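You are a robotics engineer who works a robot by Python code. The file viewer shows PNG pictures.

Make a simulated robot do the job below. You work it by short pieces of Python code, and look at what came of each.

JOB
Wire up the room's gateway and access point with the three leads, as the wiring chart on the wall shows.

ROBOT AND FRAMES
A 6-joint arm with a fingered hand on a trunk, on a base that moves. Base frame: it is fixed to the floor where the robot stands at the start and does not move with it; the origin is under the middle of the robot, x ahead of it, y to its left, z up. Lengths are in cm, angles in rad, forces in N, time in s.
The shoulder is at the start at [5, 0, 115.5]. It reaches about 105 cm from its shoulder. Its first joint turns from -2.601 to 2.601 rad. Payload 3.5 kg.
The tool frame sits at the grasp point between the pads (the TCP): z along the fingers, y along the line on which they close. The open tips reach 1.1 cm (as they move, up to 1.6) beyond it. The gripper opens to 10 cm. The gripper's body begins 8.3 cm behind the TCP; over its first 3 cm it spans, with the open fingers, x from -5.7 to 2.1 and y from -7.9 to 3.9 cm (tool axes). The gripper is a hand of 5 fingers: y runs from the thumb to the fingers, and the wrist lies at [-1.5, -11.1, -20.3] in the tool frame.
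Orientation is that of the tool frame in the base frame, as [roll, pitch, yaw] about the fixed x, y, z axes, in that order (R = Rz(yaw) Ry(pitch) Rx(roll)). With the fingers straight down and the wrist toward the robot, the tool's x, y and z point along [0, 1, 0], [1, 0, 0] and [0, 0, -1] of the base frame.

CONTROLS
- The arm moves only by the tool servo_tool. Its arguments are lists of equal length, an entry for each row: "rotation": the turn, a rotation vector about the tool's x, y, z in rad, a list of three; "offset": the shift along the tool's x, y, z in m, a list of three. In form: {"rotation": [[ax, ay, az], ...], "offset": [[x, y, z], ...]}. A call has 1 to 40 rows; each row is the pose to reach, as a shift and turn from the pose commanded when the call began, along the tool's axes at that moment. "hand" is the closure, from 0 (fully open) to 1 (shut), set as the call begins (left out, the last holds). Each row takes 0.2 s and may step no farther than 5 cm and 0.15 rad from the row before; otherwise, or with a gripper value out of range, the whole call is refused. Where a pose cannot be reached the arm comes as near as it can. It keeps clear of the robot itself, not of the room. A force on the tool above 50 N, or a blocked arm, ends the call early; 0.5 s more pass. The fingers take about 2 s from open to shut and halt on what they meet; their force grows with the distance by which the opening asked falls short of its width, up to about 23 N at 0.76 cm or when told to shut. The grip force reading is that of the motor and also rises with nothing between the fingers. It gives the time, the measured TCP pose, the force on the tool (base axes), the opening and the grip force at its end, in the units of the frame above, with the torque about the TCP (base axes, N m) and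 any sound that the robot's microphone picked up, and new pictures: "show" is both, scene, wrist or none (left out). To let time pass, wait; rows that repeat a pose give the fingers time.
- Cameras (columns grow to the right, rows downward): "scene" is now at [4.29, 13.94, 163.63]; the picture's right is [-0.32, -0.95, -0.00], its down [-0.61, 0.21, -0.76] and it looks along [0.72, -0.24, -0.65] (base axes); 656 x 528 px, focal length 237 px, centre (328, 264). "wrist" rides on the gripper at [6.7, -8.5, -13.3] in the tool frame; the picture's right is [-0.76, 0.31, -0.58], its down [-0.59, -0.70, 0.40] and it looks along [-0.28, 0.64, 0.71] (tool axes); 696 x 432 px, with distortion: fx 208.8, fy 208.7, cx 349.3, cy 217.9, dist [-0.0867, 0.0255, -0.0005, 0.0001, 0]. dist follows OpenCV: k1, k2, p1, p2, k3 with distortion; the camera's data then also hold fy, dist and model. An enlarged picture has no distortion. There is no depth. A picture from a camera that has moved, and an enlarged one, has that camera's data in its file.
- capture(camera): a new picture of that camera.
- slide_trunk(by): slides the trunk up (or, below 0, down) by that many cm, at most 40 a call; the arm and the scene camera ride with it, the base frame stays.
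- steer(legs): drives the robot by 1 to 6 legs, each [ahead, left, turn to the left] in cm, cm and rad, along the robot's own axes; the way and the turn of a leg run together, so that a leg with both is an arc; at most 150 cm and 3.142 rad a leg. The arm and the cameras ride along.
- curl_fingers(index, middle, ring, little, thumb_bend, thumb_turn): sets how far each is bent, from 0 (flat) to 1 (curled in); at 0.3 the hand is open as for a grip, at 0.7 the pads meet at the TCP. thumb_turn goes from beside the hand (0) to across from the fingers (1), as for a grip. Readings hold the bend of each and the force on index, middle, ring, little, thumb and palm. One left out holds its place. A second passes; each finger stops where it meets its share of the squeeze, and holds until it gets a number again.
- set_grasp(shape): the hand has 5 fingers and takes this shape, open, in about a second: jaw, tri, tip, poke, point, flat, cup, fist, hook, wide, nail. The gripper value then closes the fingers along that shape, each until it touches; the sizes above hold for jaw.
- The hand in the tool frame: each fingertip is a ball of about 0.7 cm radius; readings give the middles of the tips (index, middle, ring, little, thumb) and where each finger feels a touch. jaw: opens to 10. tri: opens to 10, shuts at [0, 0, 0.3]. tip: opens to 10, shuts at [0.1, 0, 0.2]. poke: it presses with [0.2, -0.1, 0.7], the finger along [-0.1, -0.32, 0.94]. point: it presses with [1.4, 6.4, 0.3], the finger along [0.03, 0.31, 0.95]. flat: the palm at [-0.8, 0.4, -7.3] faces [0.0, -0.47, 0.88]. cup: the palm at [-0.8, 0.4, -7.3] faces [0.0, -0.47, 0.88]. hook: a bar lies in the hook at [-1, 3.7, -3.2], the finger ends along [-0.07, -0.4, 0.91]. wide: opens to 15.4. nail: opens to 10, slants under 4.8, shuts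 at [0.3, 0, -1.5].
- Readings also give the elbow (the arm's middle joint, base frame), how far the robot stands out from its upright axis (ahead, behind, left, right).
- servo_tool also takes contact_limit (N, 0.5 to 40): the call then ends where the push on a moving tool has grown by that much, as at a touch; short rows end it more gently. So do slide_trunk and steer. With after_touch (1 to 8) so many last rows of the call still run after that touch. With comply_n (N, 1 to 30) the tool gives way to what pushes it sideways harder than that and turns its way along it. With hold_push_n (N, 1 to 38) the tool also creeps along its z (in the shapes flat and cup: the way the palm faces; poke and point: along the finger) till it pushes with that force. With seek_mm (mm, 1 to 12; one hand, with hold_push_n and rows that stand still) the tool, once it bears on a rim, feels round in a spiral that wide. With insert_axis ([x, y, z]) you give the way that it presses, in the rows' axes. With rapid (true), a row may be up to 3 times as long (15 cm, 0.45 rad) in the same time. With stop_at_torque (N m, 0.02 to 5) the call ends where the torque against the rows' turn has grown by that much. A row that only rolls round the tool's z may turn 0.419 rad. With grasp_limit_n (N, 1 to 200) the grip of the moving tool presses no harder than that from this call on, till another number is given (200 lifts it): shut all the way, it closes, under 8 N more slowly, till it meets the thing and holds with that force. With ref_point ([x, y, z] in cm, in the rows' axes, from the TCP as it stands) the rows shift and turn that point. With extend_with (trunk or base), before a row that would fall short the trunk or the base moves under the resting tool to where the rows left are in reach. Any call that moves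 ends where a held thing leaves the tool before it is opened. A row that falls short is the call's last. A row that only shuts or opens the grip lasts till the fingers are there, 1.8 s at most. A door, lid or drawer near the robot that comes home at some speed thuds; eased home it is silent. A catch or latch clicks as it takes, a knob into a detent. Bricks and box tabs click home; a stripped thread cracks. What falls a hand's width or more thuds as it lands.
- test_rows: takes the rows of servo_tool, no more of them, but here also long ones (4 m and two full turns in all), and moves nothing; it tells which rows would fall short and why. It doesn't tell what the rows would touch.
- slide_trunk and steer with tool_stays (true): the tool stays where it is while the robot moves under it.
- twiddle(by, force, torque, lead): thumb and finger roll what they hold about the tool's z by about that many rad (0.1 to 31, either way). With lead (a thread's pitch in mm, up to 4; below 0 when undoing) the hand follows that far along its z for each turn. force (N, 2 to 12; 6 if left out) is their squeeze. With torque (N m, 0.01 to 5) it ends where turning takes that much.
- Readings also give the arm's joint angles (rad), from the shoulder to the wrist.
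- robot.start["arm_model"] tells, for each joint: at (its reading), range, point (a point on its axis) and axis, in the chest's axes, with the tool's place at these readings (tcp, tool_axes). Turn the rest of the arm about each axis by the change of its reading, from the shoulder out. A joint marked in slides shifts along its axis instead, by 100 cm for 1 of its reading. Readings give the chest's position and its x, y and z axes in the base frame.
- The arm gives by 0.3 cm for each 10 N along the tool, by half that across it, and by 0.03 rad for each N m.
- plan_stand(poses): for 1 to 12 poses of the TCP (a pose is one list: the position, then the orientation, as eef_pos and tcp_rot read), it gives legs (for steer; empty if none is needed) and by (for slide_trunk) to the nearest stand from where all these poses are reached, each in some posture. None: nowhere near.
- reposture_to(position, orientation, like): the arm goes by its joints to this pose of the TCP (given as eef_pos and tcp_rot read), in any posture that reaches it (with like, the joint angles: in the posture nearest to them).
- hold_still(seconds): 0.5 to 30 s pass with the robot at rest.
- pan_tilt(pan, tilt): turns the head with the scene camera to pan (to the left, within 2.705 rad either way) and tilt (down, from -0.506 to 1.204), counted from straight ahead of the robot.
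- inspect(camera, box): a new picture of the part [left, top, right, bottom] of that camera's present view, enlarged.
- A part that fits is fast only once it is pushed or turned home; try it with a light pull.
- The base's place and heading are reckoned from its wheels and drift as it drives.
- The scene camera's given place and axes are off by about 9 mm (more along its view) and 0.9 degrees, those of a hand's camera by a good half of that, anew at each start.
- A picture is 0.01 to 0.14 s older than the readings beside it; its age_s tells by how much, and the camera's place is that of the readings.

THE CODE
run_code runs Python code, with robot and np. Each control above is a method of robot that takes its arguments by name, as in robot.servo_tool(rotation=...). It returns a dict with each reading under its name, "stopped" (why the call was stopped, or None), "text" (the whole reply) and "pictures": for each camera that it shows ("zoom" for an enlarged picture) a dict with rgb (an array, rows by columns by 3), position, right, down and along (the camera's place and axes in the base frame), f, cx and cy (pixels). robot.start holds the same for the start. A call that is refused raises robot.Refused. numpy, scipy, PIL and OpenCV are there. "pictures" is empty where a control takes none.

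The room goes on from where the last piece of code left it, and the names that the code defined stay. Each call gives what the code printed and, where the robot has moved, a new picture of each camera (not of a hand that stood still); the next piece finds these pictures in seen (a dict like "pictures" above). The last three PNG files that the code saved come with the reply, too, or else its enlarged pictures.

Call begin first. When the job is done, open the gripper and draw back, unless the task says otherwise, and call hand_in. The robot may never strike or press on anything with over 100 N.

Request:
begin()

```text
The code runs in /workdir/runs/start0.
t: 0.0
eef_pos: [48.9, -35.74, 124.16]
tcp_rot: [3.139, -0.001, 1.569]
wrist_force: [0.0, 0.2, 0.1]
wrist_torque: [0.02, -0.01, -0.03]
opening: 9.96
grip_force: 0.1
shape: jaw
bend: [0.3, 0.3, 0.3, 0.3, 0.3, 0.98]
finger forces: [0.1, 0.0, 0.0, 0.1, 0.0, 0.0]
fingertips: [[0.57, 5.47, 0.03], [-1.07, 5.7, 0.49], [-2.77, 5.77, -0.02], [-4.32, 5.36, -2.18], [-0.09, -5.8, 0.29]]
joint angles: [0.85, 2.098, 0.0, 0.094, 0.469, -1.63, -0.707]
elbow: [32.3, -30.7, 139.51]
trunk travel left (down, up): [-65.0, 6.0]
robot x, y, heading: [-0.08, 0.32, -0.001]
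stands out: [55.9, 31.0, 31.0, 42.5]
chest position: [-0.08, -0.09, 115.47]
chest axes: [[1.0, 0.0, 0.0011], [0.0, 1.0, 0.0002], [-0.0011, -0.0002, 1.0]]
head pan, tilt: [-0.326, 0.703]
at 0 s; pictures: scene, wrist
```

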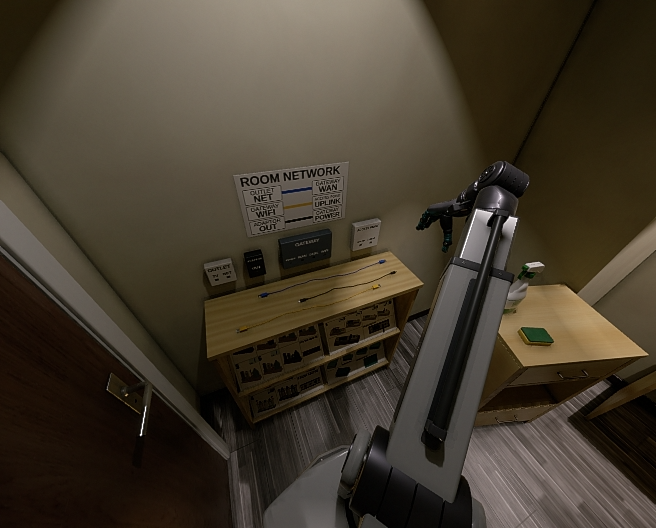

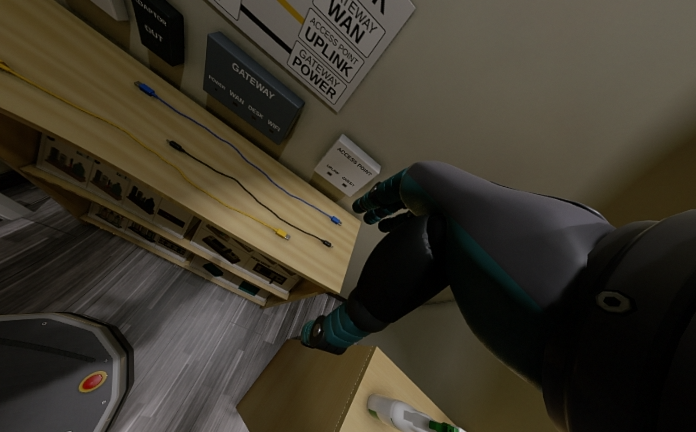

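```python
print(robot.start.keys())
print(robot.start['arm_model'])
for k,v in robot.start['pictures'].items():
    print(k,{a:b for a,b in v.items() if a!='rgb'})
from PIL import Image
r=robot.inspect(camera='scene',box=[225,150,365,250]); Image.fromarray(r['pictures']['zoom']['rgb']).save('a.png')
print(r['text'])
r=robot.inspect(camera='scene',box=[195,205,305,295]); Image.fromarray(r['pictures']['zoom']['rgb']).save('b.png')
r=robot.inspect(camera='scene',box=[285,205,395,295]); Image.fromarray(r['pictures']['zoom']['rgb']).save('c.png')
print({a:b for a,b in r['pictures']['zoom'].items() if a!='rgb'})
```

```text
dict_keys(['stopped', 'text', 't', 'eef_pos', 'tcp_rot', 'wrist_force', 'wrist_torque', 'opening', 'grip_force', 'shape', 'bend', 'finger forces', 'fingertips', 'joint angles', 'elbow', 'trunk travel left (down, up)', 'robot x, y, heading', 'stands out', 'chest position', 'chest axes', 'head pan, tilt', 'pictures', 'arm_model'])
{'at': [0.84928, 2.09841, 0.0, 0.09512, 0.46967, -1.62944, -0.70756], 'range': [[-2.56563, 2.56563], [0.66323, 2.40855], [0.0, 0.0], [0.0, 0.33161], [-2.86234, 2.86234], [-2.00713, 2.00713], [-3.00197, 3.00197]], 'point': [[5.11, 0.02, -12.98], [5.13, 0.02, 0.02], [25.69, -23.33, 18.13], [32.26, -30.8, 23.92], [32.26, -30.8, 23.92], [37.97, -37.28, 28.95], [41.88, -37.28, 23.75]], 'axis': [[-0.0011, -0.0002, -1.0], [-0.7509, -0.6605, 0.0009], [0.0, 0.0, 0.0], [0.5712, -0.6487, 0.503], [0.5712, -0.6487, 0.503], [-0.5195, -0.7601, -0.3903], [0.6009, -0.0003, -0.7993]], 'slides': [False, False, False, True, False, False, False], 'tcp': [49.07, -35.79, 8.64], 'tool_axes': [[0.0, 1.0, -0.0003], [1.0, 0.0, -0.0012], [-0.0012, -0.0003, -1.0]]}
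scene {'position': array([  4.29,  13.94, 163.63]), 'right': array([-3.206e-01, -9.472e-01, -5.000e-04]), 'down': array([-0.6116,  0.2074, -0.7635]), 'along': array([ 0.7233, -0.2445, -0.6458]), 'f': 237.0, 'cx': 328.0, 'cy': 264.0, 'age_s': 0.036}
wrist {'position': array([ 40.39, -29.27, 137.36]), 'right': array([ 0.3063, -0.7573,  0.5769]), 'down': array([-0.7029, -0.5886, -0.3995]), 'along': array([ 0.642 , -0.2832, -0.7125]), 'f': 208.8, 'cx': 349.3, 'cy': 217.9, 'fy': 208.7, 'dist': array([-0.0867,  0.0255, -0.0005,  0.0001,  0.    ]), 'model': 'radial', 'age_s': 0.036}
4.69 times; it has an f, cx and cy of its own
{'position': array([  4.29,  13.94, 163.63]), 'right': array([-3.206e-01, -9.472e-01, -5.000e-04]), 'down': array([-0.6116,  0.2074, -0.7635]), 'along': array([ 0.7233, -0.2445, -0.6458]), 'f': 1390.5, 'cx': 257.6, 'cy': 346.1, 'age_s': 0.036}
at 0 s; pictures: a.png, b.png, c.png
```

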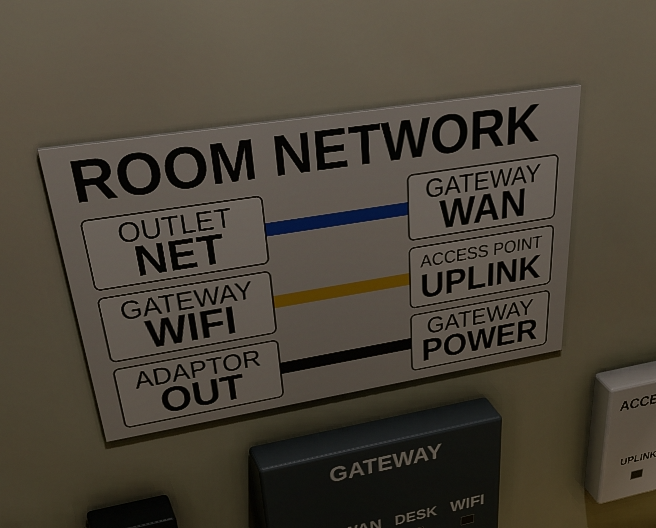

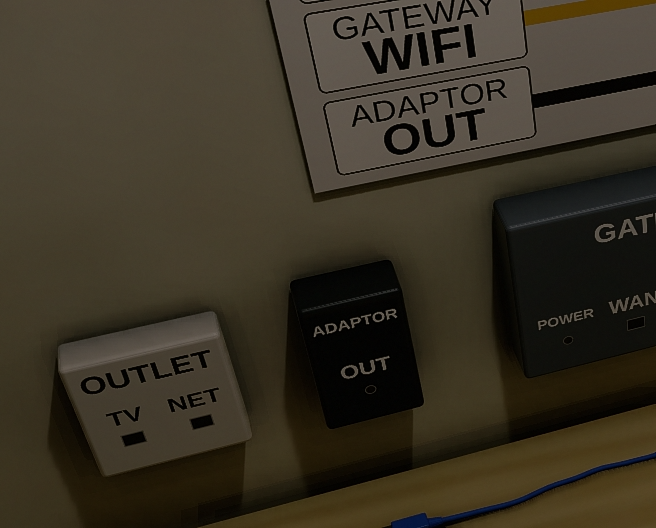

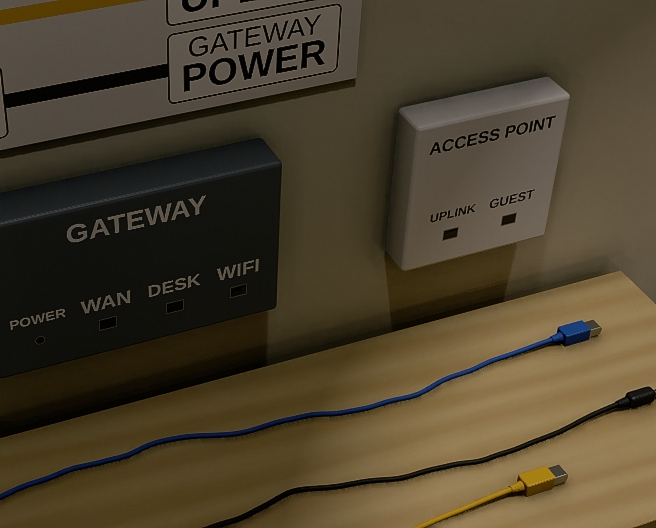

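```python
import cv2
from scipy.spatial.transform import Rotation as Rot
def zoom(cam,box,name=None,gain=1.0):
    r=robot.inspect(camera=cam,box=[int(b) for b in box]); p=r['pictures']['zoom']
    if name:
        im=p['rgb'].astype(float)/255
        Image.fromarray((np.clip(im**(1/gain),0,1)*255).astype(np.uint8)).save(name)
    return p
z1=zoom('scene',[225,270,325,345],'a.png',1.4)
z2=zoom('scene',[325,240,425,315],'b.png',1.4)
z3=zoom('wrist',[250,150,390,270],'c.png',1.4)
```

```text
at 0 s; pictures: a.png, b.png, c.png
```

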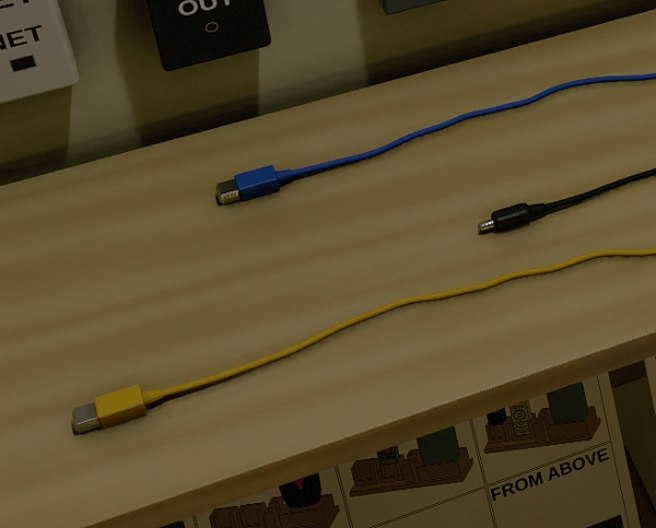

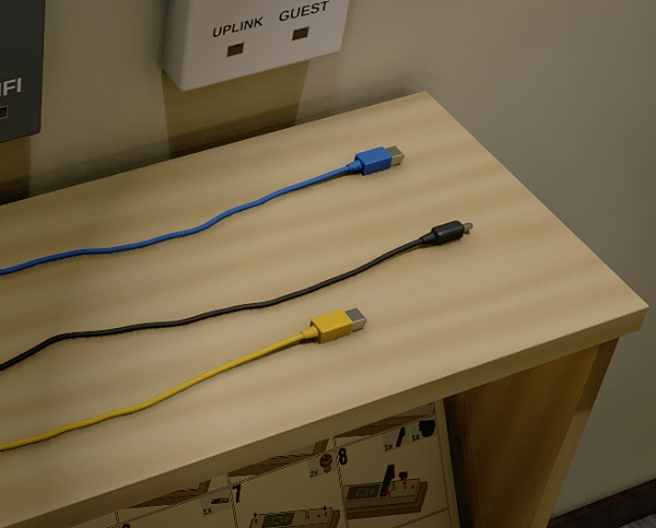

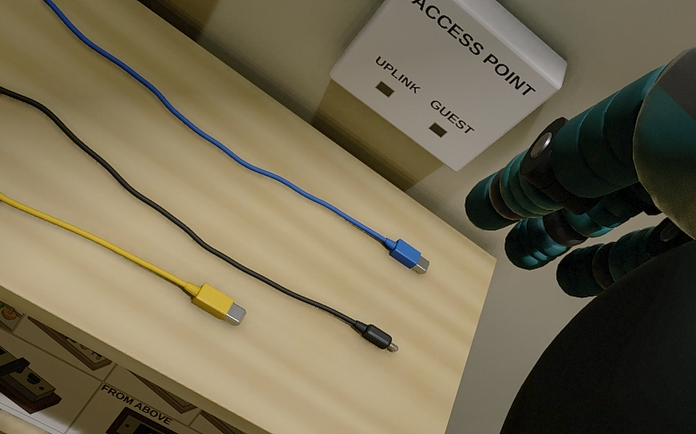

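```python
def ray(p,u,v):
    if 'dist' in p and p.get('dist') is not None and np.any(p['dist']):
        K=np.array([[p['f'],0,p['cx']],[0,p.get('fy',p['f']),p['cy']],[0,0,1]])
        x,y=cv2.undistortPointsIter(np.array([[[u,v]]],float),K,np.array(p['dist']),None,None,(3,100,1e-9))[0,0]
    else:
        x=(u-p['cx'])/p['f']; y=(v-p['cy'])/p.get('fy',p['f'])
    d=p['right']*x+p['down']*y+p['along']
    return np.array(p['position'],float),d/np.linalg.norm(d)
def tri(*obs):
    A=np.zeros((3,3));b=np.zeros(3);rs=[]
    for p,u,v in obs:
        o,d=ray(p,u,v);M=np.eye(3)-np.outer(d,d);A+=M;b+=M@o;rs.append((o,M))
    X=np.linalg.solve(A,b)
    return X,[round(float(np.linalg.norm(M@(X-o))),2) for o,M in rs]
def onplane(p,u,v,ax,val):
    o,d=ray(p,u,v);return o+d*(val-o[ax])/d[ax]
def proj(p,X):
    d=np.array(X,float)-p['position'];x=d@p['right']/(d@p['along']);y=d@p['down']/(d@p['along'])
    if 'dist' in p and p.get('dist') is not None:
        k1,k2,p1,p2,k3=p['dist'];r2=x*x+y*y;s=1+k1*r2+k2*r2*r2+k3*r2**3
        x,y=x*s+2*p1*x*y+p2*(r2+2*x*x),y*s+p1*(r2+2*y*y)+2*p2*x*y
    return np.array([p['cx']+p['f']*x,p['cy']+p.get('fy',p['f'])*y])
np.set_printoptions(precision=2,suppress=True,linewidth=160)
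print({a:b for a,b in z3.items() if a!='rgb'})
for n,a,b in [('blueR',(373,161),(406,254)),('yelR',(332,327),(213,302)),('blkR',(447,233),(377,336)),('uplink',(235,49),(385,89)),('guest',(300,33),(438,130)),('corner',(425,92),(496,260))]:
    print(n,tri((z2,*a),(z3,*b)))
S0=robot.start['pictures']['scene'];W0=robot.start['pictures']['wrist']
print('blueL',tri((z1,256,183),(W0,146,89)))
print('blkL',tri((z1,511,217),(W0,176,146)))
print('yelL',tri((z1,120,405),(W0,3,66)))
```

```text
{'position': array([ 40.39, -29.27, 137.36]), 'right': array([ 0.31, -0.76,  0.58]), 'down': array([-0.7 , -0.59, -0.4 ]), 'along': array([ 0.64, -0.28, -0.71]), 'f': 735.7, 'cx': 455.2, 'cy': 245.8, 'age_s': 0.036}
blueR (array([ 89.65, -47.47,  78.75]), [1.42, 1.42])
yelR (array([ 70.54, -33.3 ,  82.21]), [1.36, 1.36])
blkR (array([ 77.77, -47.47,  80.94]), [1.52, 1.52])
uplink (array([ 94.45, -35.11,  90.22]), [0.93, 0.93])
guest (array([ 96.02, -41.84,  89.18]), [0.98, 0.98])
corner (array([100.65, -59.51,  75.12]), [1.51, 1.51])
blueL (array([81.94, 17.91, 83.12]), [0.78, 0.78])
blkL (array([73.45,  1.81, 82.68]), [0.98, 0.98])
yelL (array([67.09, 27.98, 82.06]), [0.93, 0.93])
at 0 s; pictures: none, as the robot has not moved
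```

```python
LAST={'r':robot.start}
def upd(r):
    LAST['r']=r; return r
def pose(r=None):
    r=r or LAST['r']
    return np.array(r['eef_pos'],float),Rot.from_euler('xyz',r['tcp_rot']).as_matrix()
def brief(r=None,f=False):
    r=r or LAST['r']
    print('t',r['t'],'pos',np.array(r['eef_pos']),'rot',np.round(r['tcp_rot'],3).tolist(),'F',np.array(r['wrist_force']),'open',r['opening'],'grip',r['grip_force'],'stop',r['stopped'])
    if f: print('  tips',np.array(r['fingertips']).tolist(),'ff',r['finger forces'],'bend',r['bend'])
def hand(h,n=6,**kw):
    return upd(robot.servo_tool(rotation=[[0,0,0]]*n,offset=[[0,0,0]]*n,hand=h,**kw))
for sh in ['tip','nail','tri']:
    r=upd(robot.set_grasp(shape=sh)); print(sh); brief(f=True)
    for h in [0.5,0.7,0.85,1.0]:
        r=hand(h); print(h); brief(f=True)
print(r['text'])
```

```text
tip
t 0.9 pos [ 48.89 -35.7  124.18] rot [3.139, -0.001, 1.569] F [-0.8  0.2 -0.4] open 9.98 grip 0.1 stop None
  tips [[0.14, 5.57, -0.02], [-0.94, -1.12, -2.93], [-2.43, -1.46, -3.45], [-3.49, -1.38, -4.08], [-0.09, -5.8, 0.29]] ff [0.0, 0.0, 0.0, 0.0, 0.0, 0.0] bend [0.3, 0.89, 0.9, 0.91, 0.29, 0.98]
0.5
t 4.0 pos [ 49.02 -35.82 124.13] rot [3.139, -0.001, 1.569] F [-0.9  0.1  0.4] open 5.06 grip 0.0 stop None
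  tips [[0.03, 3.22, 0.41], [-0.9, -1.19, -3.16], [-2.39, -1.7, -4.0], [-3.35, -1.6, -4.73], [-0.09, -3.28, 0.32]] ff [0.0, 0.0, 0.0, 0.0, 0.1, 0.0] bend [0.49, 0.91, 0.93, 0.96, 0.49, 1.0]
0.7
t 6.2 pos [ 49.01 -35.82 124.13] rot [3.139, -0.001, 1.569] F [ 0.4 -0.1 -0.5] open 3.28 grip 0.1 stop None
  tips [[0.05, 2.1, 0.44], [-0.9, -1.19, -3.16], [-2.4, -1.68, -4.15], [-3.3, -1.53, -4.91], [0.02, -2.28, 0.22]] ff [0.0, 0.0, 0.1, 0.1, 0.1, 0.0] bend [0.58, 0.91, 0.94, 0.96, 0.57, 1.0]
0.85
t 8.3 pos [ 49.01 -35.82 124.13] rot [3.139, -0.001, 1.569] F [-0.7  0.5  0. ] open 2.19 grip 0.1 stop None
  tips [[0.04, 1.48, 0.25], [-0.88, -1.06, -3.31], [-2.3, -1.61, -4.12], [-3.3, -1.58, -4.82], [0.06, -1.47, 0.32]] ff [0.1, 0.0, 0.0, 0.1, 0.0, 0.0] bend [0.65, 0.91, 0.93, 0.96, 0.64, 1.0]
1.0
t 12.5 pos [ 49.01 -35.82 124.13] rot [3.139, -0.001, 1.569] F [ 0.4 -0.1  0.3] open 0.01 grip 23.5 stop None
  tips [[0.47, -0.02, 0.02], [-0.91, -1.05, -3.55], [-2.28, -1.92, -4.96], [-3.19, -1.82, -5.86], [-0.12, -0.63, 0.33]] ff [0.0, 0.0, 0.1, 0.0, 0.1, 0.0] bend [0.73, 0.92, 0.99, 1.0, 0.7, 1.0]
nail
t 13.5 pos [ 49.01 -35.82 124.13] rot [3.139, -0.001, 1.569] F [-0.1 -0.4 -0.4] open 9.68 grip 0.1 stop None
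  tips [[0.13, 5.3, -0.02], [-0.93, -1.23, -3.35], [-2.42, -1.69, -4.23], [-3.27, -1.52, -5.1], [-0.07, -5.51, 0.42]] ff [0.0, 0.0, 0.0, 0.0, 0.0, 0.0] bend [0.32, 0.91, 0.94, 0.97, 0.3, 1.0]
0.5
t 15.8 pos [ 49.01 -35.82 124.14] rot [3.139, -0.001, 1.569] F [0.  0.1 0.4] open 5.02 grip 0.1 stop None
  tips [[0.07, 3.26, -1.34], [-0.89, -1.23, -3.2], [-2.44, -1.57, -4.09], [-3.26, -1.56, -4.74], [0.01, -3.29, -1.18]] ff [0.1, 0.0, 0.1, 0.0, 0.1, 0.0] bend [0.57, 0.91, 0.94, 0.96, 0.39, 1.0]
0.7
t 18.1 pos [ 49.01 -35.82 124.13] rot [3.139, -0.001, 1.569] F [0.1 0.1 0.5] open 2.96 grip 0.2 stop None
  tips [[0.22, 2.22, -1.31], [-0.93, -1.1, -3.16], [-2.31, -1.74, -4.17], [-3.27, -1.51, -4.88], [0.25, -2.33, -1.5]] ff [0.1, 0.0, 0.0, 0.0, 0.1, 0.1] bend [0.7, 0.91, 0.94, 0.96, 0.48, 1.0]
0.85
t 20.1 pos [ 49.01 -35.82 124.13] rot [3.139, -0.001, 1.569] F [ 0.6  0.4 -0.4] open 1.42 grip 0.0 stop None
  tips [[0.36, 1.48, -1.47], [-0.92, -1.17, -3.25], [-2.24, -1.65, -4.11], [-3.2, -1.65, -4.94], [0.19, -1.44, -1.46]] ff [0.0, 0.1, 0.0, 0.0, 0.1, 0.0] bend [0.74, 0.91, 0.94, 0.96, 0.48, 1.0]
1.0
t 22.4 pos [ 49.01 -35.82 124.14] rot [3.139, -0.001, 1.569] F [ 0.3  0.1 -0.5] open 0.0 grip 23.3 stop None
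  tips [[0.49, 0.29, -1.75], [-0.71, -1.49, -4.15], [-2.34, -1.92, -4.79], [-3.1, -1.7, -5.69], [0.13, -0.51, -1.66]] ff [0.1, 0.0, 0.0, 0.1, 0.0, 0.1] bend [0.8, 0.97, 0.98, 1.0, 0.97, 1.0]
tri
t 23.2 pos [ 49.01 -35.82 124.13] rot [3.139, -0.001, 1.569] F [-0.6  0.2 -0.5] open 9.77 grip 0.0 stop None
  tips [[0.7, 5.29, -0.04], [-1.09, 5.16, 0.48], [-2.45, -1.82, -4.38], [-3.3, -1.73, -5.17], [0.08, -5.28, 0.31]] ff [0.1, 0.1, 0.0, 0.1, 0.0, 0.1] bend [0.33, 0.34, 0.95, 0.98, 0.3, 1.0]
0.5
t 25.9 pos [ 49.01 -35.82 124.13] rot [3.139, -0.001, 1.569] F [ 0.5 -0.1 -0.4] open 4.9 grip 0.0 stop None
  tips [[0.81, 3.22, 0.41], [-0.94, 3.17, 0.45], [-2.42, -1.74, -4.1], [-3.37, -1.65, -4.97], [-0.03, -3.31, 0.3]] ff [0.1, 0.0, 0.0, 0.0, 0.0, 0.0] bend [0.5, 0.5, 0.94, 0.96, 0.51, 1.0]
0.7
t 28.1 pos [ 49.01 -35.82 124.13] rot [3.139, -0.001, 1.569] F [ 1.3 -0.6  0.8] open 3.13 grip 0.1 stop None
  tips [[0.97, 2.18, 0.36], [-0.91, 2.22, 0.24], [-2.42, -1.74, -4.1], [-3.22, -1.58, -4.79], [-0.06, -2.29, 0.33]] ff [0.1, 0.0, 0.0, 0.1, 0.0, 0.0] bend [0.59, 0.59, 0.94, 0.96, 0.58, 1.0]
0.85
t 30.2 pos [ 49.01 -35.82 124.13] rot [3.139, -0.001, 1.569] F [-0.2 -0.6  0.8] open 1.4 grip 0.1 stop None
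  tips [[0.87, 1.4, 0.5], [-0.81, 1.53, 0.42], [-2.25, -1.6, -4.17], [-3.3, -1.5, -4.87], [0.04, -1.51, 0.31]] ff [0.0, 0.0, 0.1, 0.0, 0.1, 0.1] bend [0.63, 0.64, 0.93, 0.96, 0.64, 1.0]
1.0
t 32.5 pos [ 49.01 -35.82 124.13] rot [3.139, -0.001, 1.569] F [-0.4 -0.2 -0.2] open 0.02 grip 23.4 stop None
  tips [[0.82, 0.7, 0.19], [-0.9, -0.2, 0.16], [-2.34, -1.93, -5.05], [-3.16, -1.68, -5.9], [0.13, 0.06, 0.04]] ff [0.0, 0.0, 0.0, 0.0, 0.0, 0.1] bend [0.7, 0.74, 1.0, 1.0, 0.7, 1.0]
t: 32.5
eef_pos: [49.01, -35.82, 124.13]
tcp_rot: [3.139, -0.001, 1.569]
wrist_force: [-0.4, -0.2, -0.2]
mean force: [-0.05, 0.07, -0.04]
wrist_torque: [0.01, -0.01, -0.01]
opening: 0.02
grip_force: 23.4
shape: tri
bend: [0.7, 0.74, 1.0, 1.0, 0.7, 1.0]
finger forces: [0.0, 0.0, 0.0, 0.0, 0.0, 0.1]
fingertips: [[0.82, 0.7, 0.19], [-0.9, -0.2, 0.16], [-2.34, -1.93, -5.05], [-3.16, -1.68, -5.9], [0.13, 0.06, 0.04]]
joint angles: [0.846, 2.098, 0.0, 0.094, 0.469, -1.627, -0.707]
elbow: [32.18, -30.88, 139.32]
joints allow a turn about the tool's z of: [2.094, -0.175]
trunk travel left (down, up): [-65.0, 6.0]
robot x, y, heading: [-0.08, 0.32, -0.001]
stands out: [53.1, 31.0, 31.0, 42.5]
chest position: [-0.08, -0.09, 115.47]
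chest axes: [[1.0, 0.0, 0.0011], [0.0, 1.0, 0.0002], [-0.0011, -0.0002, 1.0]]
head pan, tilt: [-0.326, 0.703]
at 33 s; pictures: scene, wrist
```

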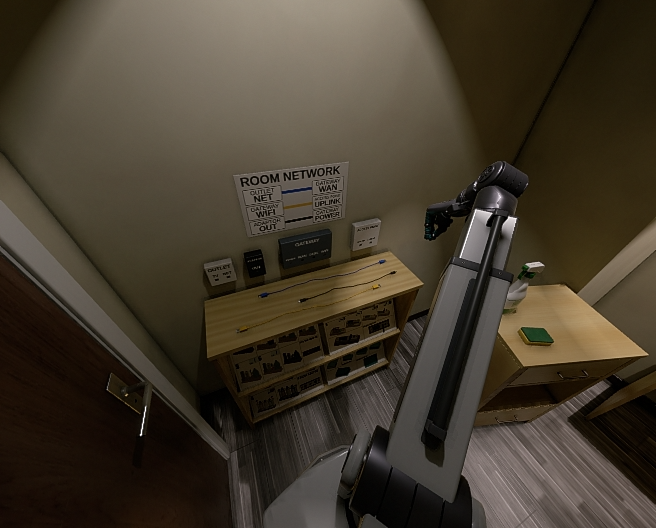

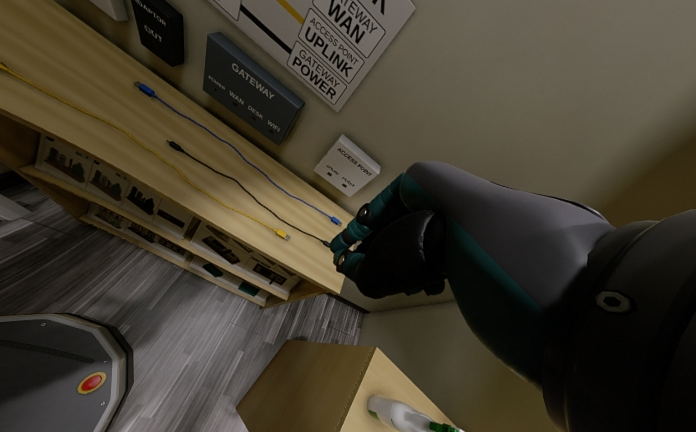

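```python
from scipy.optimize import least_squares
AM=robot.start['arm_model']
def fk(q,chest=None):
    R=np.eye(3);t=np.zeros(3)
    for i in range(7):
        ax=np.array(AM['axis'][i],float);d=q[i]-AM['at'][i]
        if np.linalg.norm(ax)<.5: continue
        ax/=np.linalg.norm(ax)
        if AM['slides'][i]: Ri=np.eye(3);ti=ax*100*d
        else:
            Ri=Rot.from_rotvec(ax*d).as_matrix();pt=np.array(AM['point'][i]);ti=pt-Ri@pt
        t=R@ti+t;R=R@Ri
    p=R@np.array(AM['tcp'])+t;Rt=R@np.array(AM['tool_axes']).T
    if chest is None: chest=(np.array(LAST['r']['chest position']),np.array(LAST['r']['chest axes']).T)
    return chest[0]+chest[1]@p,chest[1]@Rt
RNG=np.array(AM['range']);IDX=[0,1,3,4,5,6]
def ik(p,R,q0=None,chest=None,lim=True):
    q0=np.array(LAST['r']['joint angles'] if q0 is None else q0,float)
    def f(x):
        q=np.zeros(7);q[IDX]=x;a,b=fk(q,chest)
        return np.r_[a-p,30*Rot.from_matrix(b@R.T).as_rotvec()]
    if lim:
        s=least_squares(f,np.clip(q0[IDX],RNG[IDX,0]+1e-4,RNG[IDX,1]-1e-4),bounds=(RNG[IDX,0],RNG[IDX,1]))
    else: s=least_squares(f,q0[IDX])
    q=np.zeros(7);q[IDX]=s.x
    return q,float(np.linalg.norm(s.fun))
print(fk(LAST['r']['joint angles']),pose())
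def rows_to(p,R,step=3.0,rstep=0.1,frm=None):
    p0,R0=frm or pose()
    d=R0.T@(np.array(p,float)-p0);rv=Rot.from_matrix(R0.T@R).as_rotvec()
    n=int(max(1,np.ceil(np.linalg.norm(d)/step),np.ceil(np.linalg.norm(rv)/rstep)))
    return [(rv*(i+1)/n).tolist() for i in range(n)],[(d/100*(i+1)/n).tolist() for i in range(n)]
def goto(p,R=None,step=3.0,rstep=0.1,quiet=False,**kw):
    if R is None: R=pose()[1]
    for it in range(6):
        ro,of=rows_to(p,R,step,rstep)
        last=len(ro)<=40
        r=upd(robot.servo_tool(rotation=ro[:40],offset=of[:40],**kw))
        if last or r['stopped']: break
    p1,R1=pose()
    if not quiet:
        brief(); print('   err',np.round(p1-p,2),round(float(np.linalg.norm(Rot.from_matrix(R1@R.T).as_rotvec())),3),'q',r['joint angles'])
    return r
def test(p,R,step=3.0,rstep=0.1):
    ro,of=rows_to(p,R,step*3,rstep*3)
    r=robot.test_rows(rotation=ro,offset=of);print(r['text']);return r
def Rg(yaw,tilt=0,side=0):
    # plug direction (horizontal) at yaw; tool x tilted up by tilt so that the hand leans back from the nose
    a=np.radians(tilt);x=np.array([np.cos(a),0,np.sin(a)]);z=np.array([np.sin(a),0,-np.cos(a)]);y=np.cross(z,x)
    return Rot.from_euler('z',yaw,degrees=True).as_matrix()@Rot.from_euler('x',side,degrees=True).as_matrix()@np.c_[x,y,z]
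upd(robot.set_grasp(shape='tip'))
for nm,p,yaw,t in [('blueL',(82,18,82),90,30),('yelL',(67,28,82),90,30),('blkL',(73,2,82),90,30),('blueR',(87,-45,82),-90,30),('yelR',(70,-33,82),-90,30),('blkR',(77,-45,82),-90,30),('NET',(92,27,91),0,30),('WAN',(92,0,91),0,30),('UP',(92,-35,91),0,30)]:
    q,e=ik(np.array(p),Rg(yaw,t),lim=False);print(nm,q,round(e,2))
z=zoom('scene',[410,150,540,255],'a.png',1.8)
```

```text
(array([ 49.07, -35.71, 124.09]), array([[-0.,  1.,  0.],
       [ 1.,  0., -0.],
       [-0.,  0., -1.]])) (array([ 49.01, -35.82, 124.13]), array([[ 0.,  1.,  0.],
       [ 1., -0.,  0.],
       [ 0.,  0., -1.]]))
blueL [-0.1   1.32  0.    0.2   0.58 -0.66 -0.06] 0.0
yelL [-0.32  1.27  0.    0.08  0.4  -0.51  0.22] 0.0
blkL [ 0.16  1.29  0.    0.12  0.76 -0.79 -0.39] 0.0
blueR [ 0.35  1.4   0.    0.52 -0.66 -1.89 -3.36] 0.0
yelR [ 0.28  1.36  0.    0.33 -0.62 -1.89 -3.28] 0.0
blkR [ 0.38  1.39  0.    0.43 -0.67 -1.85 -3.38] 0.0
NET [-0.47  1.48  0.    0.37 -0.81 -1.42  2.32] 0.0
WAN [-0.15  1.47  0.    0.29 -0.78 -1.19  2.1 ] 0.0
UP [ 0.31  1.47  0.    0.32 -0.62 -0.89  1.7 ] 0.0
at 34 s; pictures: scene, wrist, a.png
```

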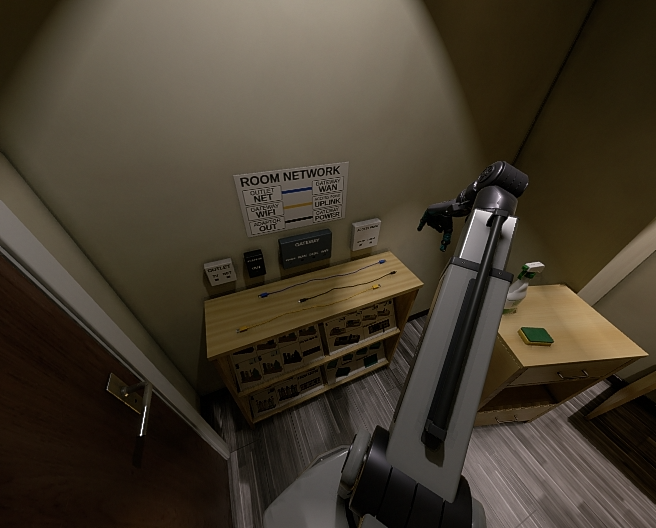

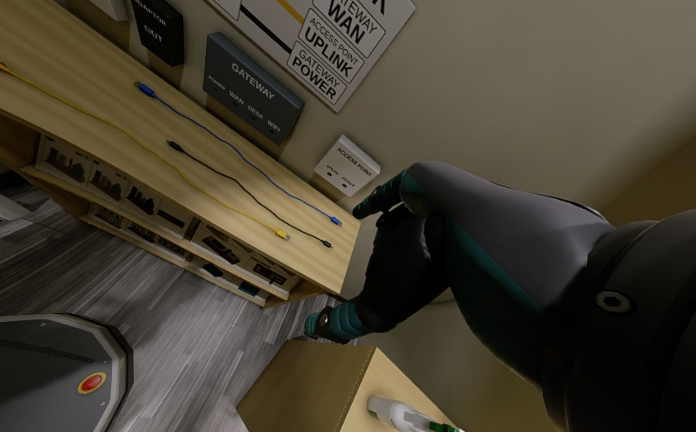

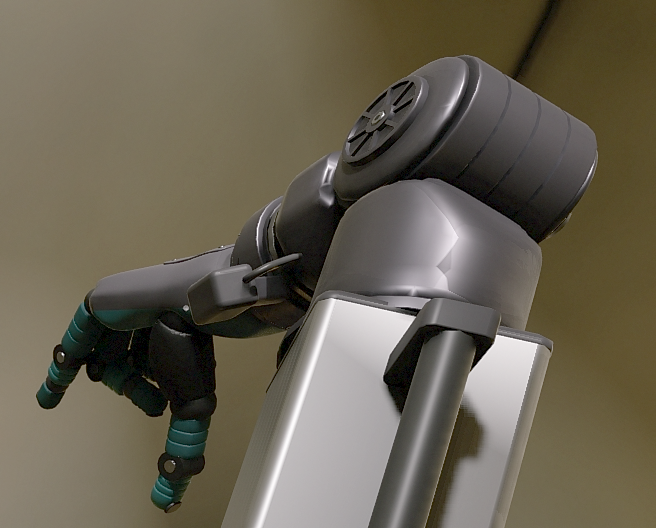

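```python
VIEWS=[]
def snap(name=None,gain=1.5):
    r=robot.capture(camera='wrist');p=r['pictures']['wrist'];p['tool']=pose();VIEWS.append(p)
    if name: save(p['rgb'],name,gain)
    return p
def save(im,name,gain=1.5):
    Image.fromarray((np.clip((im.astype(float)/255)**(1/gain),0,1)*255).astype(np.uint8)).save(name)
def zat(cam,X,half,name=None,gain=1.5,base=None):
    base=base or robot.capture(camera=cam)['pictures'][cam]
    u,v=proj(base,X);H,W=base['rgb'].shape[:2];hw=half;hh=half*H/W
    u=np.clip(u,hw,W-hw);v=np.clip(v,hh,H-hh)
    p=zoom(cam,[round(u-hw),round(v-hh),round(u+hw),round(v+hh)],name,gain);p['tool']=pose();p['cam']=cam
    return p
print(ik(np.array([68,-10,105]),Rg(90,0)))
test([68,-10,105],Rg(90,0))
goto([60,-25,120],Rg(90,0))
goto([68,-10,105],Rg(90,0))
p=snap()
```

```text
(array([ 0.22,  1.75,  0.  ,  0.06,  0.14, -1.12, -0.24]), 3.9184582366734864e-14)
every row is in reach
fingertips at the last pose, as now bent (base frame): [[73.0, -9.7, 104.8], [66.4, -10.9, 108.3], [66.0, -12.3, 109.5], [66.1, -13.3, 110.3], [62.5, -10.0, 104.6]]
t 36.3 pos [ 60.11 -25.   119.88] rot [3.139, -0.001, 1.569] F [ 0.6  1.  -0.5] open 9.95 grip 0.0 stop None
   err [ 0.11  0.   -0.12] 0.003 q [0.541, 2.019, 0.0, 0.089, 0.318, -1.45, -0.487]
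t 38.9 pos [ 67.68 -10.15 105.05] rot [-3.14, 0.002, 1.569] F [0.3 0.6 0.3] open 9.95 grip 0.0 stop None
   err [-0.32 -0.15  0.05] 0.003 q [0.222, 1.756, 0.0, 0.059, 0.145, -1.127, -0.241]
at 39 s; pictures: scene, wrist
```

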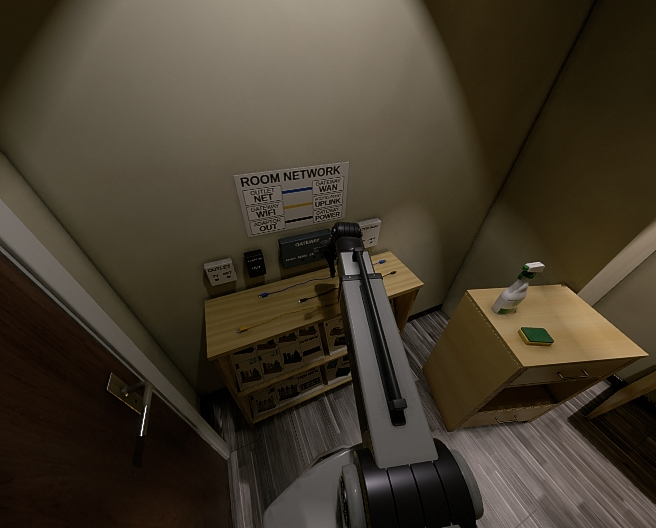

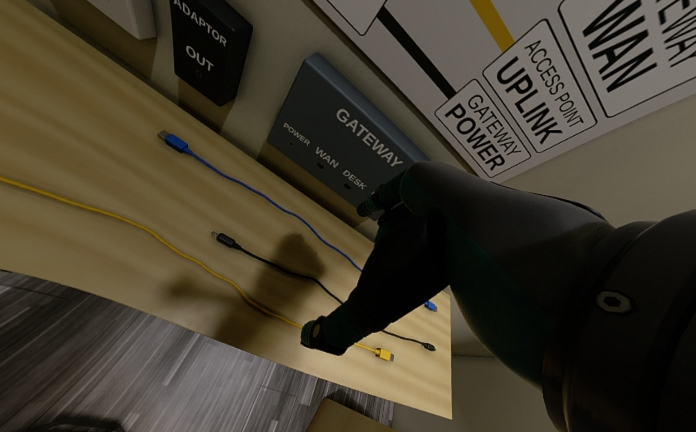

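```python
CAL=[]
def tiles():
    out=[]
    T=pose()
    for box in [(0,0,232,144),(200,0,432,144),(400,0,632,144),(0,120,232,264),(200,120,432,264),(0,240,232,384),(200,240,432,384)]:
        p=zoom('wrist',box);p['tool']=T;p['box']=box;out.append(p)
    CAL.append({'tool':T,'tiles':out,'q':LAST['r']['joint angles'],'full':snap()})
tiles()
w=VIEWS[-1]
a=zoom('wrist',[120,105,236,177],'a.png',1.6)
b=zoom('wrist',[170,205,286,277],'b.png',1.6)
c=zoom('wrist',[265,115,381,187],'c.png',2.0)
print({k:v for k,v in c.items() if k!='rgb'})
T=pose();print(T[1].T@(c['position']-T[0]),T[1].T@c['right'],T[1].T@c['down'],T[1].T@c['along'])
```

```text
{'position': array([ 59.4 ,  -3.55, 118.57]), 'right': array([ 0.31, -0.76,  0.58]), 'down': array([-0.71, -0.59, -0.4 ]), 'along': array([ 0.64, -0.29, -0.71]), 'f': 1204.0, 'cx': 505.8, 'cy': 613.1, 'age_s': 0.042}
[  6.56  -8.31 -13.52] [-0.76  0.31 -0.58] [-0.59 -0.7   0.4 ] [-0.28  0.64  0.71]
at 39 s; pictures: a.png, b.png, c.png
```

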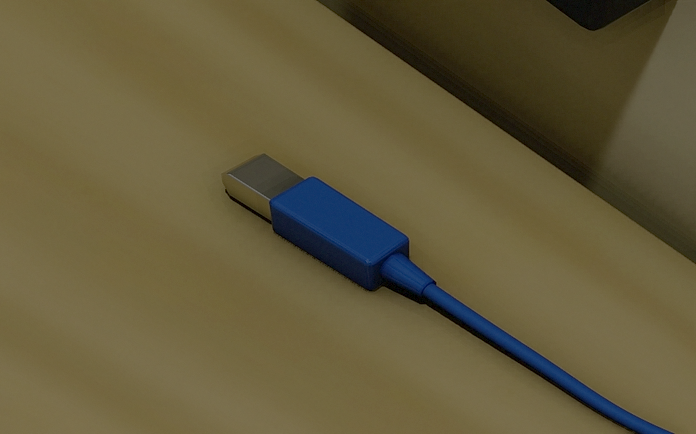

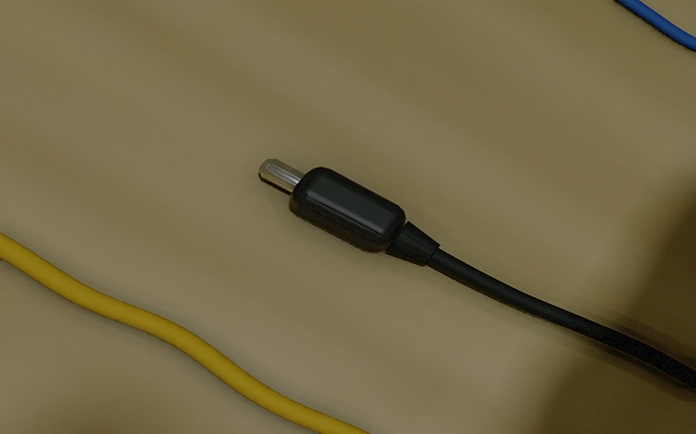

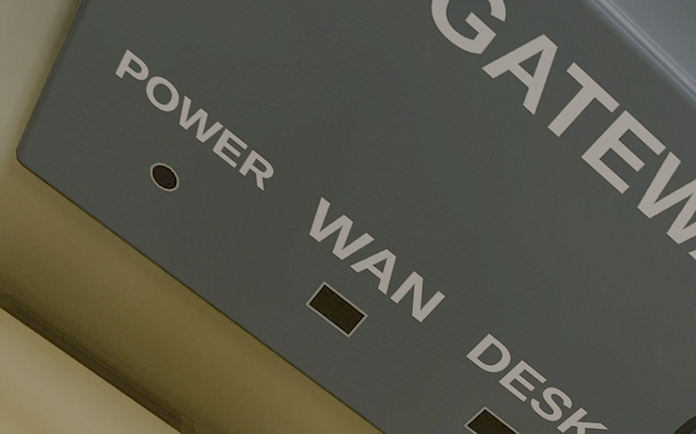

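```python
CMD=[pose()[0].copy(),pose()[1].copy()]
LOG=[]
def run_rows(ro,of,**kw):
    r=upd(robot.servo_tool(rotation=ro,offset=of,**kw))
    if r['stopped'] is None and not any(k in kw for k in ['hold_push_n','comply_n','seek_mm']):
        CMD[0]=CMD[0]+CMD[1]@(np.array(of[-1])*100);CMD[1]=CMD[1]@Rot.from_rotvec(ro[-1]).as_matrix()
        p,R=pose()
        if np.linalg.norm(p-CMD[0])>1.0 or np.linalg.norm(Rot.from_matrix(R@CMD[1].T).as_rotvec())>0.04:
            print('  !! far from command',p-CMD[0]);print(r['text'][:400]);CMD[0],CMD[1]=pose()
    else: CMD[0],CMD[1]=pose()
    LOG.append((CMD[0].copy(),CMD[1].copy(),*pose(),r['joint angles']))
    return r
def goto(p,R=None,step=3.0,rstep=0.1,quiet=False,settle=1,**kw):
    if R is None: R=CMD[1].copy()
    p=np.array(p,float)
    for it in range(8):
        ro,of=rows_to(p,R,step,rstep,frm=(CMD[0],CMD[1]))
        ro+=[ro[-1]]*settle;of+=[of[-1]]*settle
        last=len(ro)<=40
        r=run_rows(ro[:40],of[:40],**kw)
        if last or r['stopped']: break
    p1,R1=pose()
    if not quiet:
        brief(); print('   err',np.round(p1-p,2),np.round(Rot.from_matrix(R1@R.T).as_rotvec(),3).tolist(),'q',r['joint angles'])
    return r
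poses=[([72,-25,104],Rg(90,0)),([74,-18,100],Rg(70,10)),([74,0,102],Rg(95,-10)),([72,12,104],Rg(80,15)),([70,5,106],Rg(50,30)),([76,-5,108],Rg(60,40,-20))]
for p,R in poses:
    q,e=ik(np.array(p),R);print(q,round(e,3))
for p,R in poses:
    r=goto(p,R)
    if r['stopped']: break
    tiles();c=VIEWS[-1];T=pose()
    print('   cam in tool',T[1].T@(c['position']-T[0]),'cam in cmd',CMD[1].T@(c['position']-CMD[0]));CAL[-1]['cmd']=(CMD[0].copy(),CMD[1].copy())
```

```text
[ 0.44  1.71  0.    0.15  0.29 -1.13 -0.49] 0.0
[ 0.32  1.64  0.    0.12  0.15 -0.99  0.05] 0.0
[-0.02  1.69  0.    0.1  -0.11 -1.03 -0.1 ] 0.0
[-0.13  1.71  0.    0.08  0.02 -1.02  0.39] 0.0
[-0.07  1.72  0.    0.02 -0.16 -0.93  0.99] 0.0
[ 0.19  1.62  0.    0.04  0.51 -0.49  0.15] 0.0
t 41.1 pos [ 72.09 -24.9  104.01] rot [-3.14, 0.002, 1.569] F [-0.2 -0.2  0.7] open 9.95 grip 0.1 stop None
   err [0.09 0.1  0.01] [-0.002, 0.002, -0.002] q [0.44, 1.712, 0.0, 0.145, 0.284, -1.131, -0.483]
   cam in tool [  6.57  -8.37 -13.3 ] cam in cmd [  6.71  -8.25 -13.31]
t 42.4 pos [ 73.94 -17.62 100.08] rot [3.141, -0.172, 1.227] F [-0.2  1.1  0.2] open 9.95 grip 0.0 stop None
   err [-0.06  0.38  0.08] [-0.003, 0.0, 0.005] q [0.316, 1.642, 0.0, 0.12, 0.143, -0.991, 0.047]
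   cam in tool [  6.69  -8.33 -13.16] cam in cmd [  7.03  -8.55 -13.17]
t 45.0 pos [ 73.97   0.27 101.83] rot [-3.138, 0.179, 1.666] F [-0.4 -0.1 -0.1] open 9.95 grip 0.1 stop None
   err [-0.03  0.27 -0.17] [-0.005, 0.003, 0.007] q [-0.023, 1.684, 0.0, 0.101, -0.113, -1.031, -0.106]
   cam in tool [  6.61  -8.49 -13.34] cam in cmd [  6.9   -8.52 -13.21]
t 46.6 pos [ 71.9   12.4  103.96] rot [-3.14, -0.259, 1.4] F [ 0.  -0.8 -0.2] open 9.95 grip 0.2 stop None
   err [-0.1   0.4  -0.04] [-0.002, 0.002, 0.004] q [-0.14, 1.71, 0.0, 0.08, 0.014, -1.026, 0.394]
   cam in tool [  6.63  -8.55 -13.29] cam in cmd [  6.99  -8.7  -13.16]
t 48.2 pos [ 69.78   5.32 106.1 ] rot [-3.141, -0.524, 0.881] F [ 0.1  0.5 -0.9] open 9.95 grip 0.0 stop None
   err [-0.22  0.32  0.1 ] [0.001, 0.0, 0.009] q [-0.07, 1.723, 0.0, 0.017, -0.154, -0.929, 0.979]
   cam in tool [  6.82  -8.33 -13.33] cam in cmd [  6.89  -8.69 -13.41]
t 49.8 pos [ 75.97  -5.   107.87] rot [2.703, -0.65, 1.332] F [ 0.5  0.6 -0.3] open 9.95 grip 0.1 stop None
   err [-0.03  0.   -0.13] [0.002, 0.003, 0.008] q [0.192, 1.616, 0.0, 0.037, 0.529, -0.501, 0.136]
   cam in tool [  6.62  -8.46 -13.22] cam in cmd [  6.47  -8.45 -13.23]
at 50 s; pictures: scene, wrist, 093_zoom.png, 094_zoom.png, 095_zoom.png
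```

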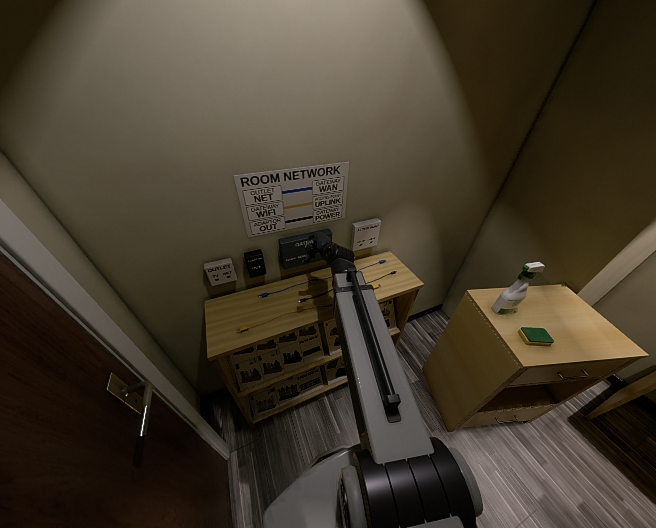

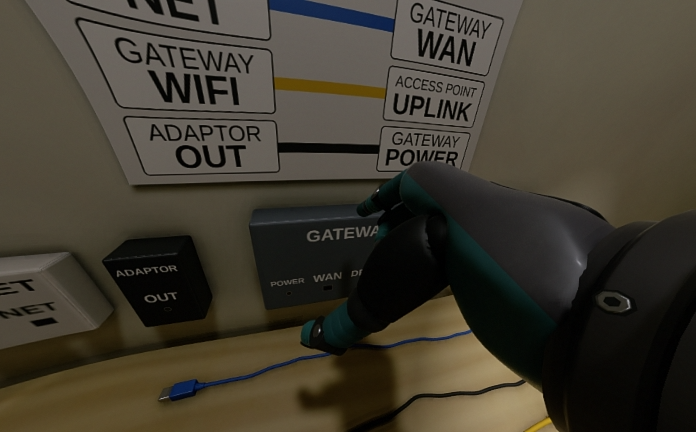

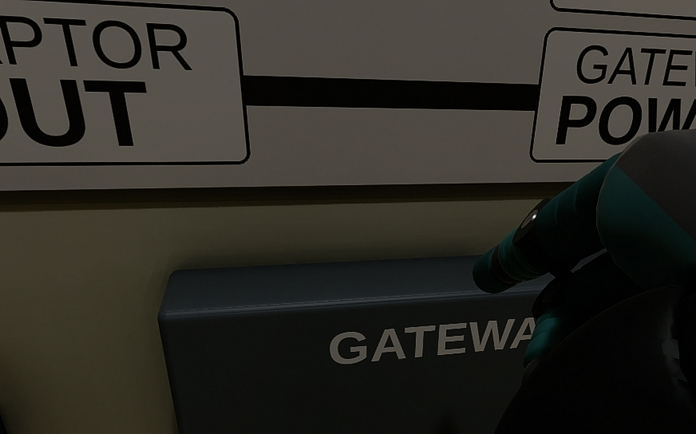

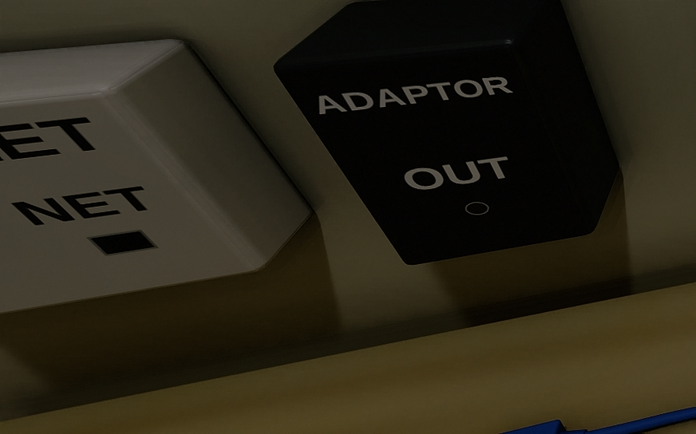

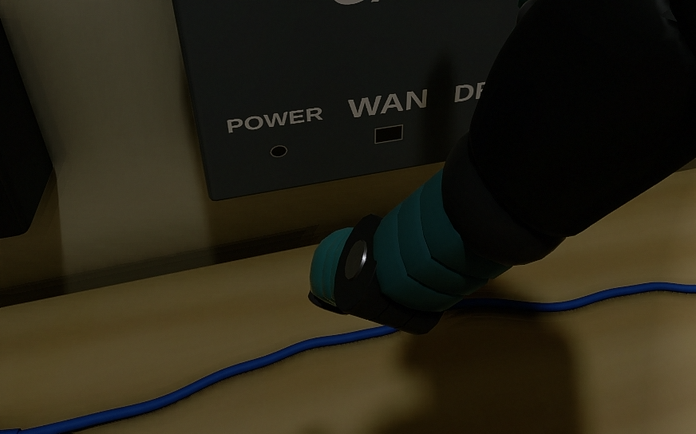

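```python
print(tri((CAL[0]['full'],321,167),(CAL[-1]['full'],329,288)))
print(tri((CAL[0]['full'],292,144),(CAL[-1]['full'],290,294)))
print(tri((CAL[0]['full'],199,74),(CAL[-1]['full'],167,310)))
# hand mask in full wrist image (tip open)
HM=np.zeros((432,696),np.uint8)
cv2.fillPoly(HM,[np.array([(345,205),(400,160),(430,150),(600,200),(696,195),(696,432),(535,432),(500,370),(450,305),(385,340),(340,362),(292,350),(292,312),(340,290),(362,235)],np.int32)],1)
def projn(p,X):
    d=X-p['position'];z=d@p['along'];return np.stack([p['cx']+p['f']*(d@p['right'])/z,p['cy']+p['f']*(d@p['down'])/z],-1),z
def rect(p,origin,eu,ev,W,H,res):
    uu,vv=np.meshgrid(np.arange(W),np.arange(H));X=np.array(origin,float)+uu[...,None]*res*np.array(eu)+vv[...,None]*res*np.array(ev)
    uv,z=projn(p,X);uv=uv-OFF;h,w=p['rgb'].shape[:2]
    m=(z>0)&(uv[...,0]>=0)&(uv[...,0]<=w-1)&(uv[...,1]>=0)&(uv[...,1]<=h-1)
    im=cv2.remap(p['rgb'],uv[...,0].astype(np.float32),uv[...,1].astype(np.float32),cv2.INTER_LINEAR);im[~m]=0
    return im,m,uv
OFF=0.5
ims=[]
for c in CAL:
    out=np.zeros((300,1000,3),np.uint8)
    for p in c['tiles']:
        im,m,uv=rect(p,(93,40,115),(0,-1,0),(0,0,-1),1000,300,0.1);out[m]=im[m]
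    ims.append(out)
save(np.vstack(ims[:4]),'a.png',1.8);save(np.vstack(ims[4:]),'b.png',1.8)
```

```text
(array([83.65, -4.61, 96.53]), [0.21, 0.21])
(array([81.89,  0.44, 98.05]), [0.21, 0.21])
(array([80.27, 13.17, 98.96]), [0.21, 0.21])
at 50 s; pictures: a.png, b.png
```

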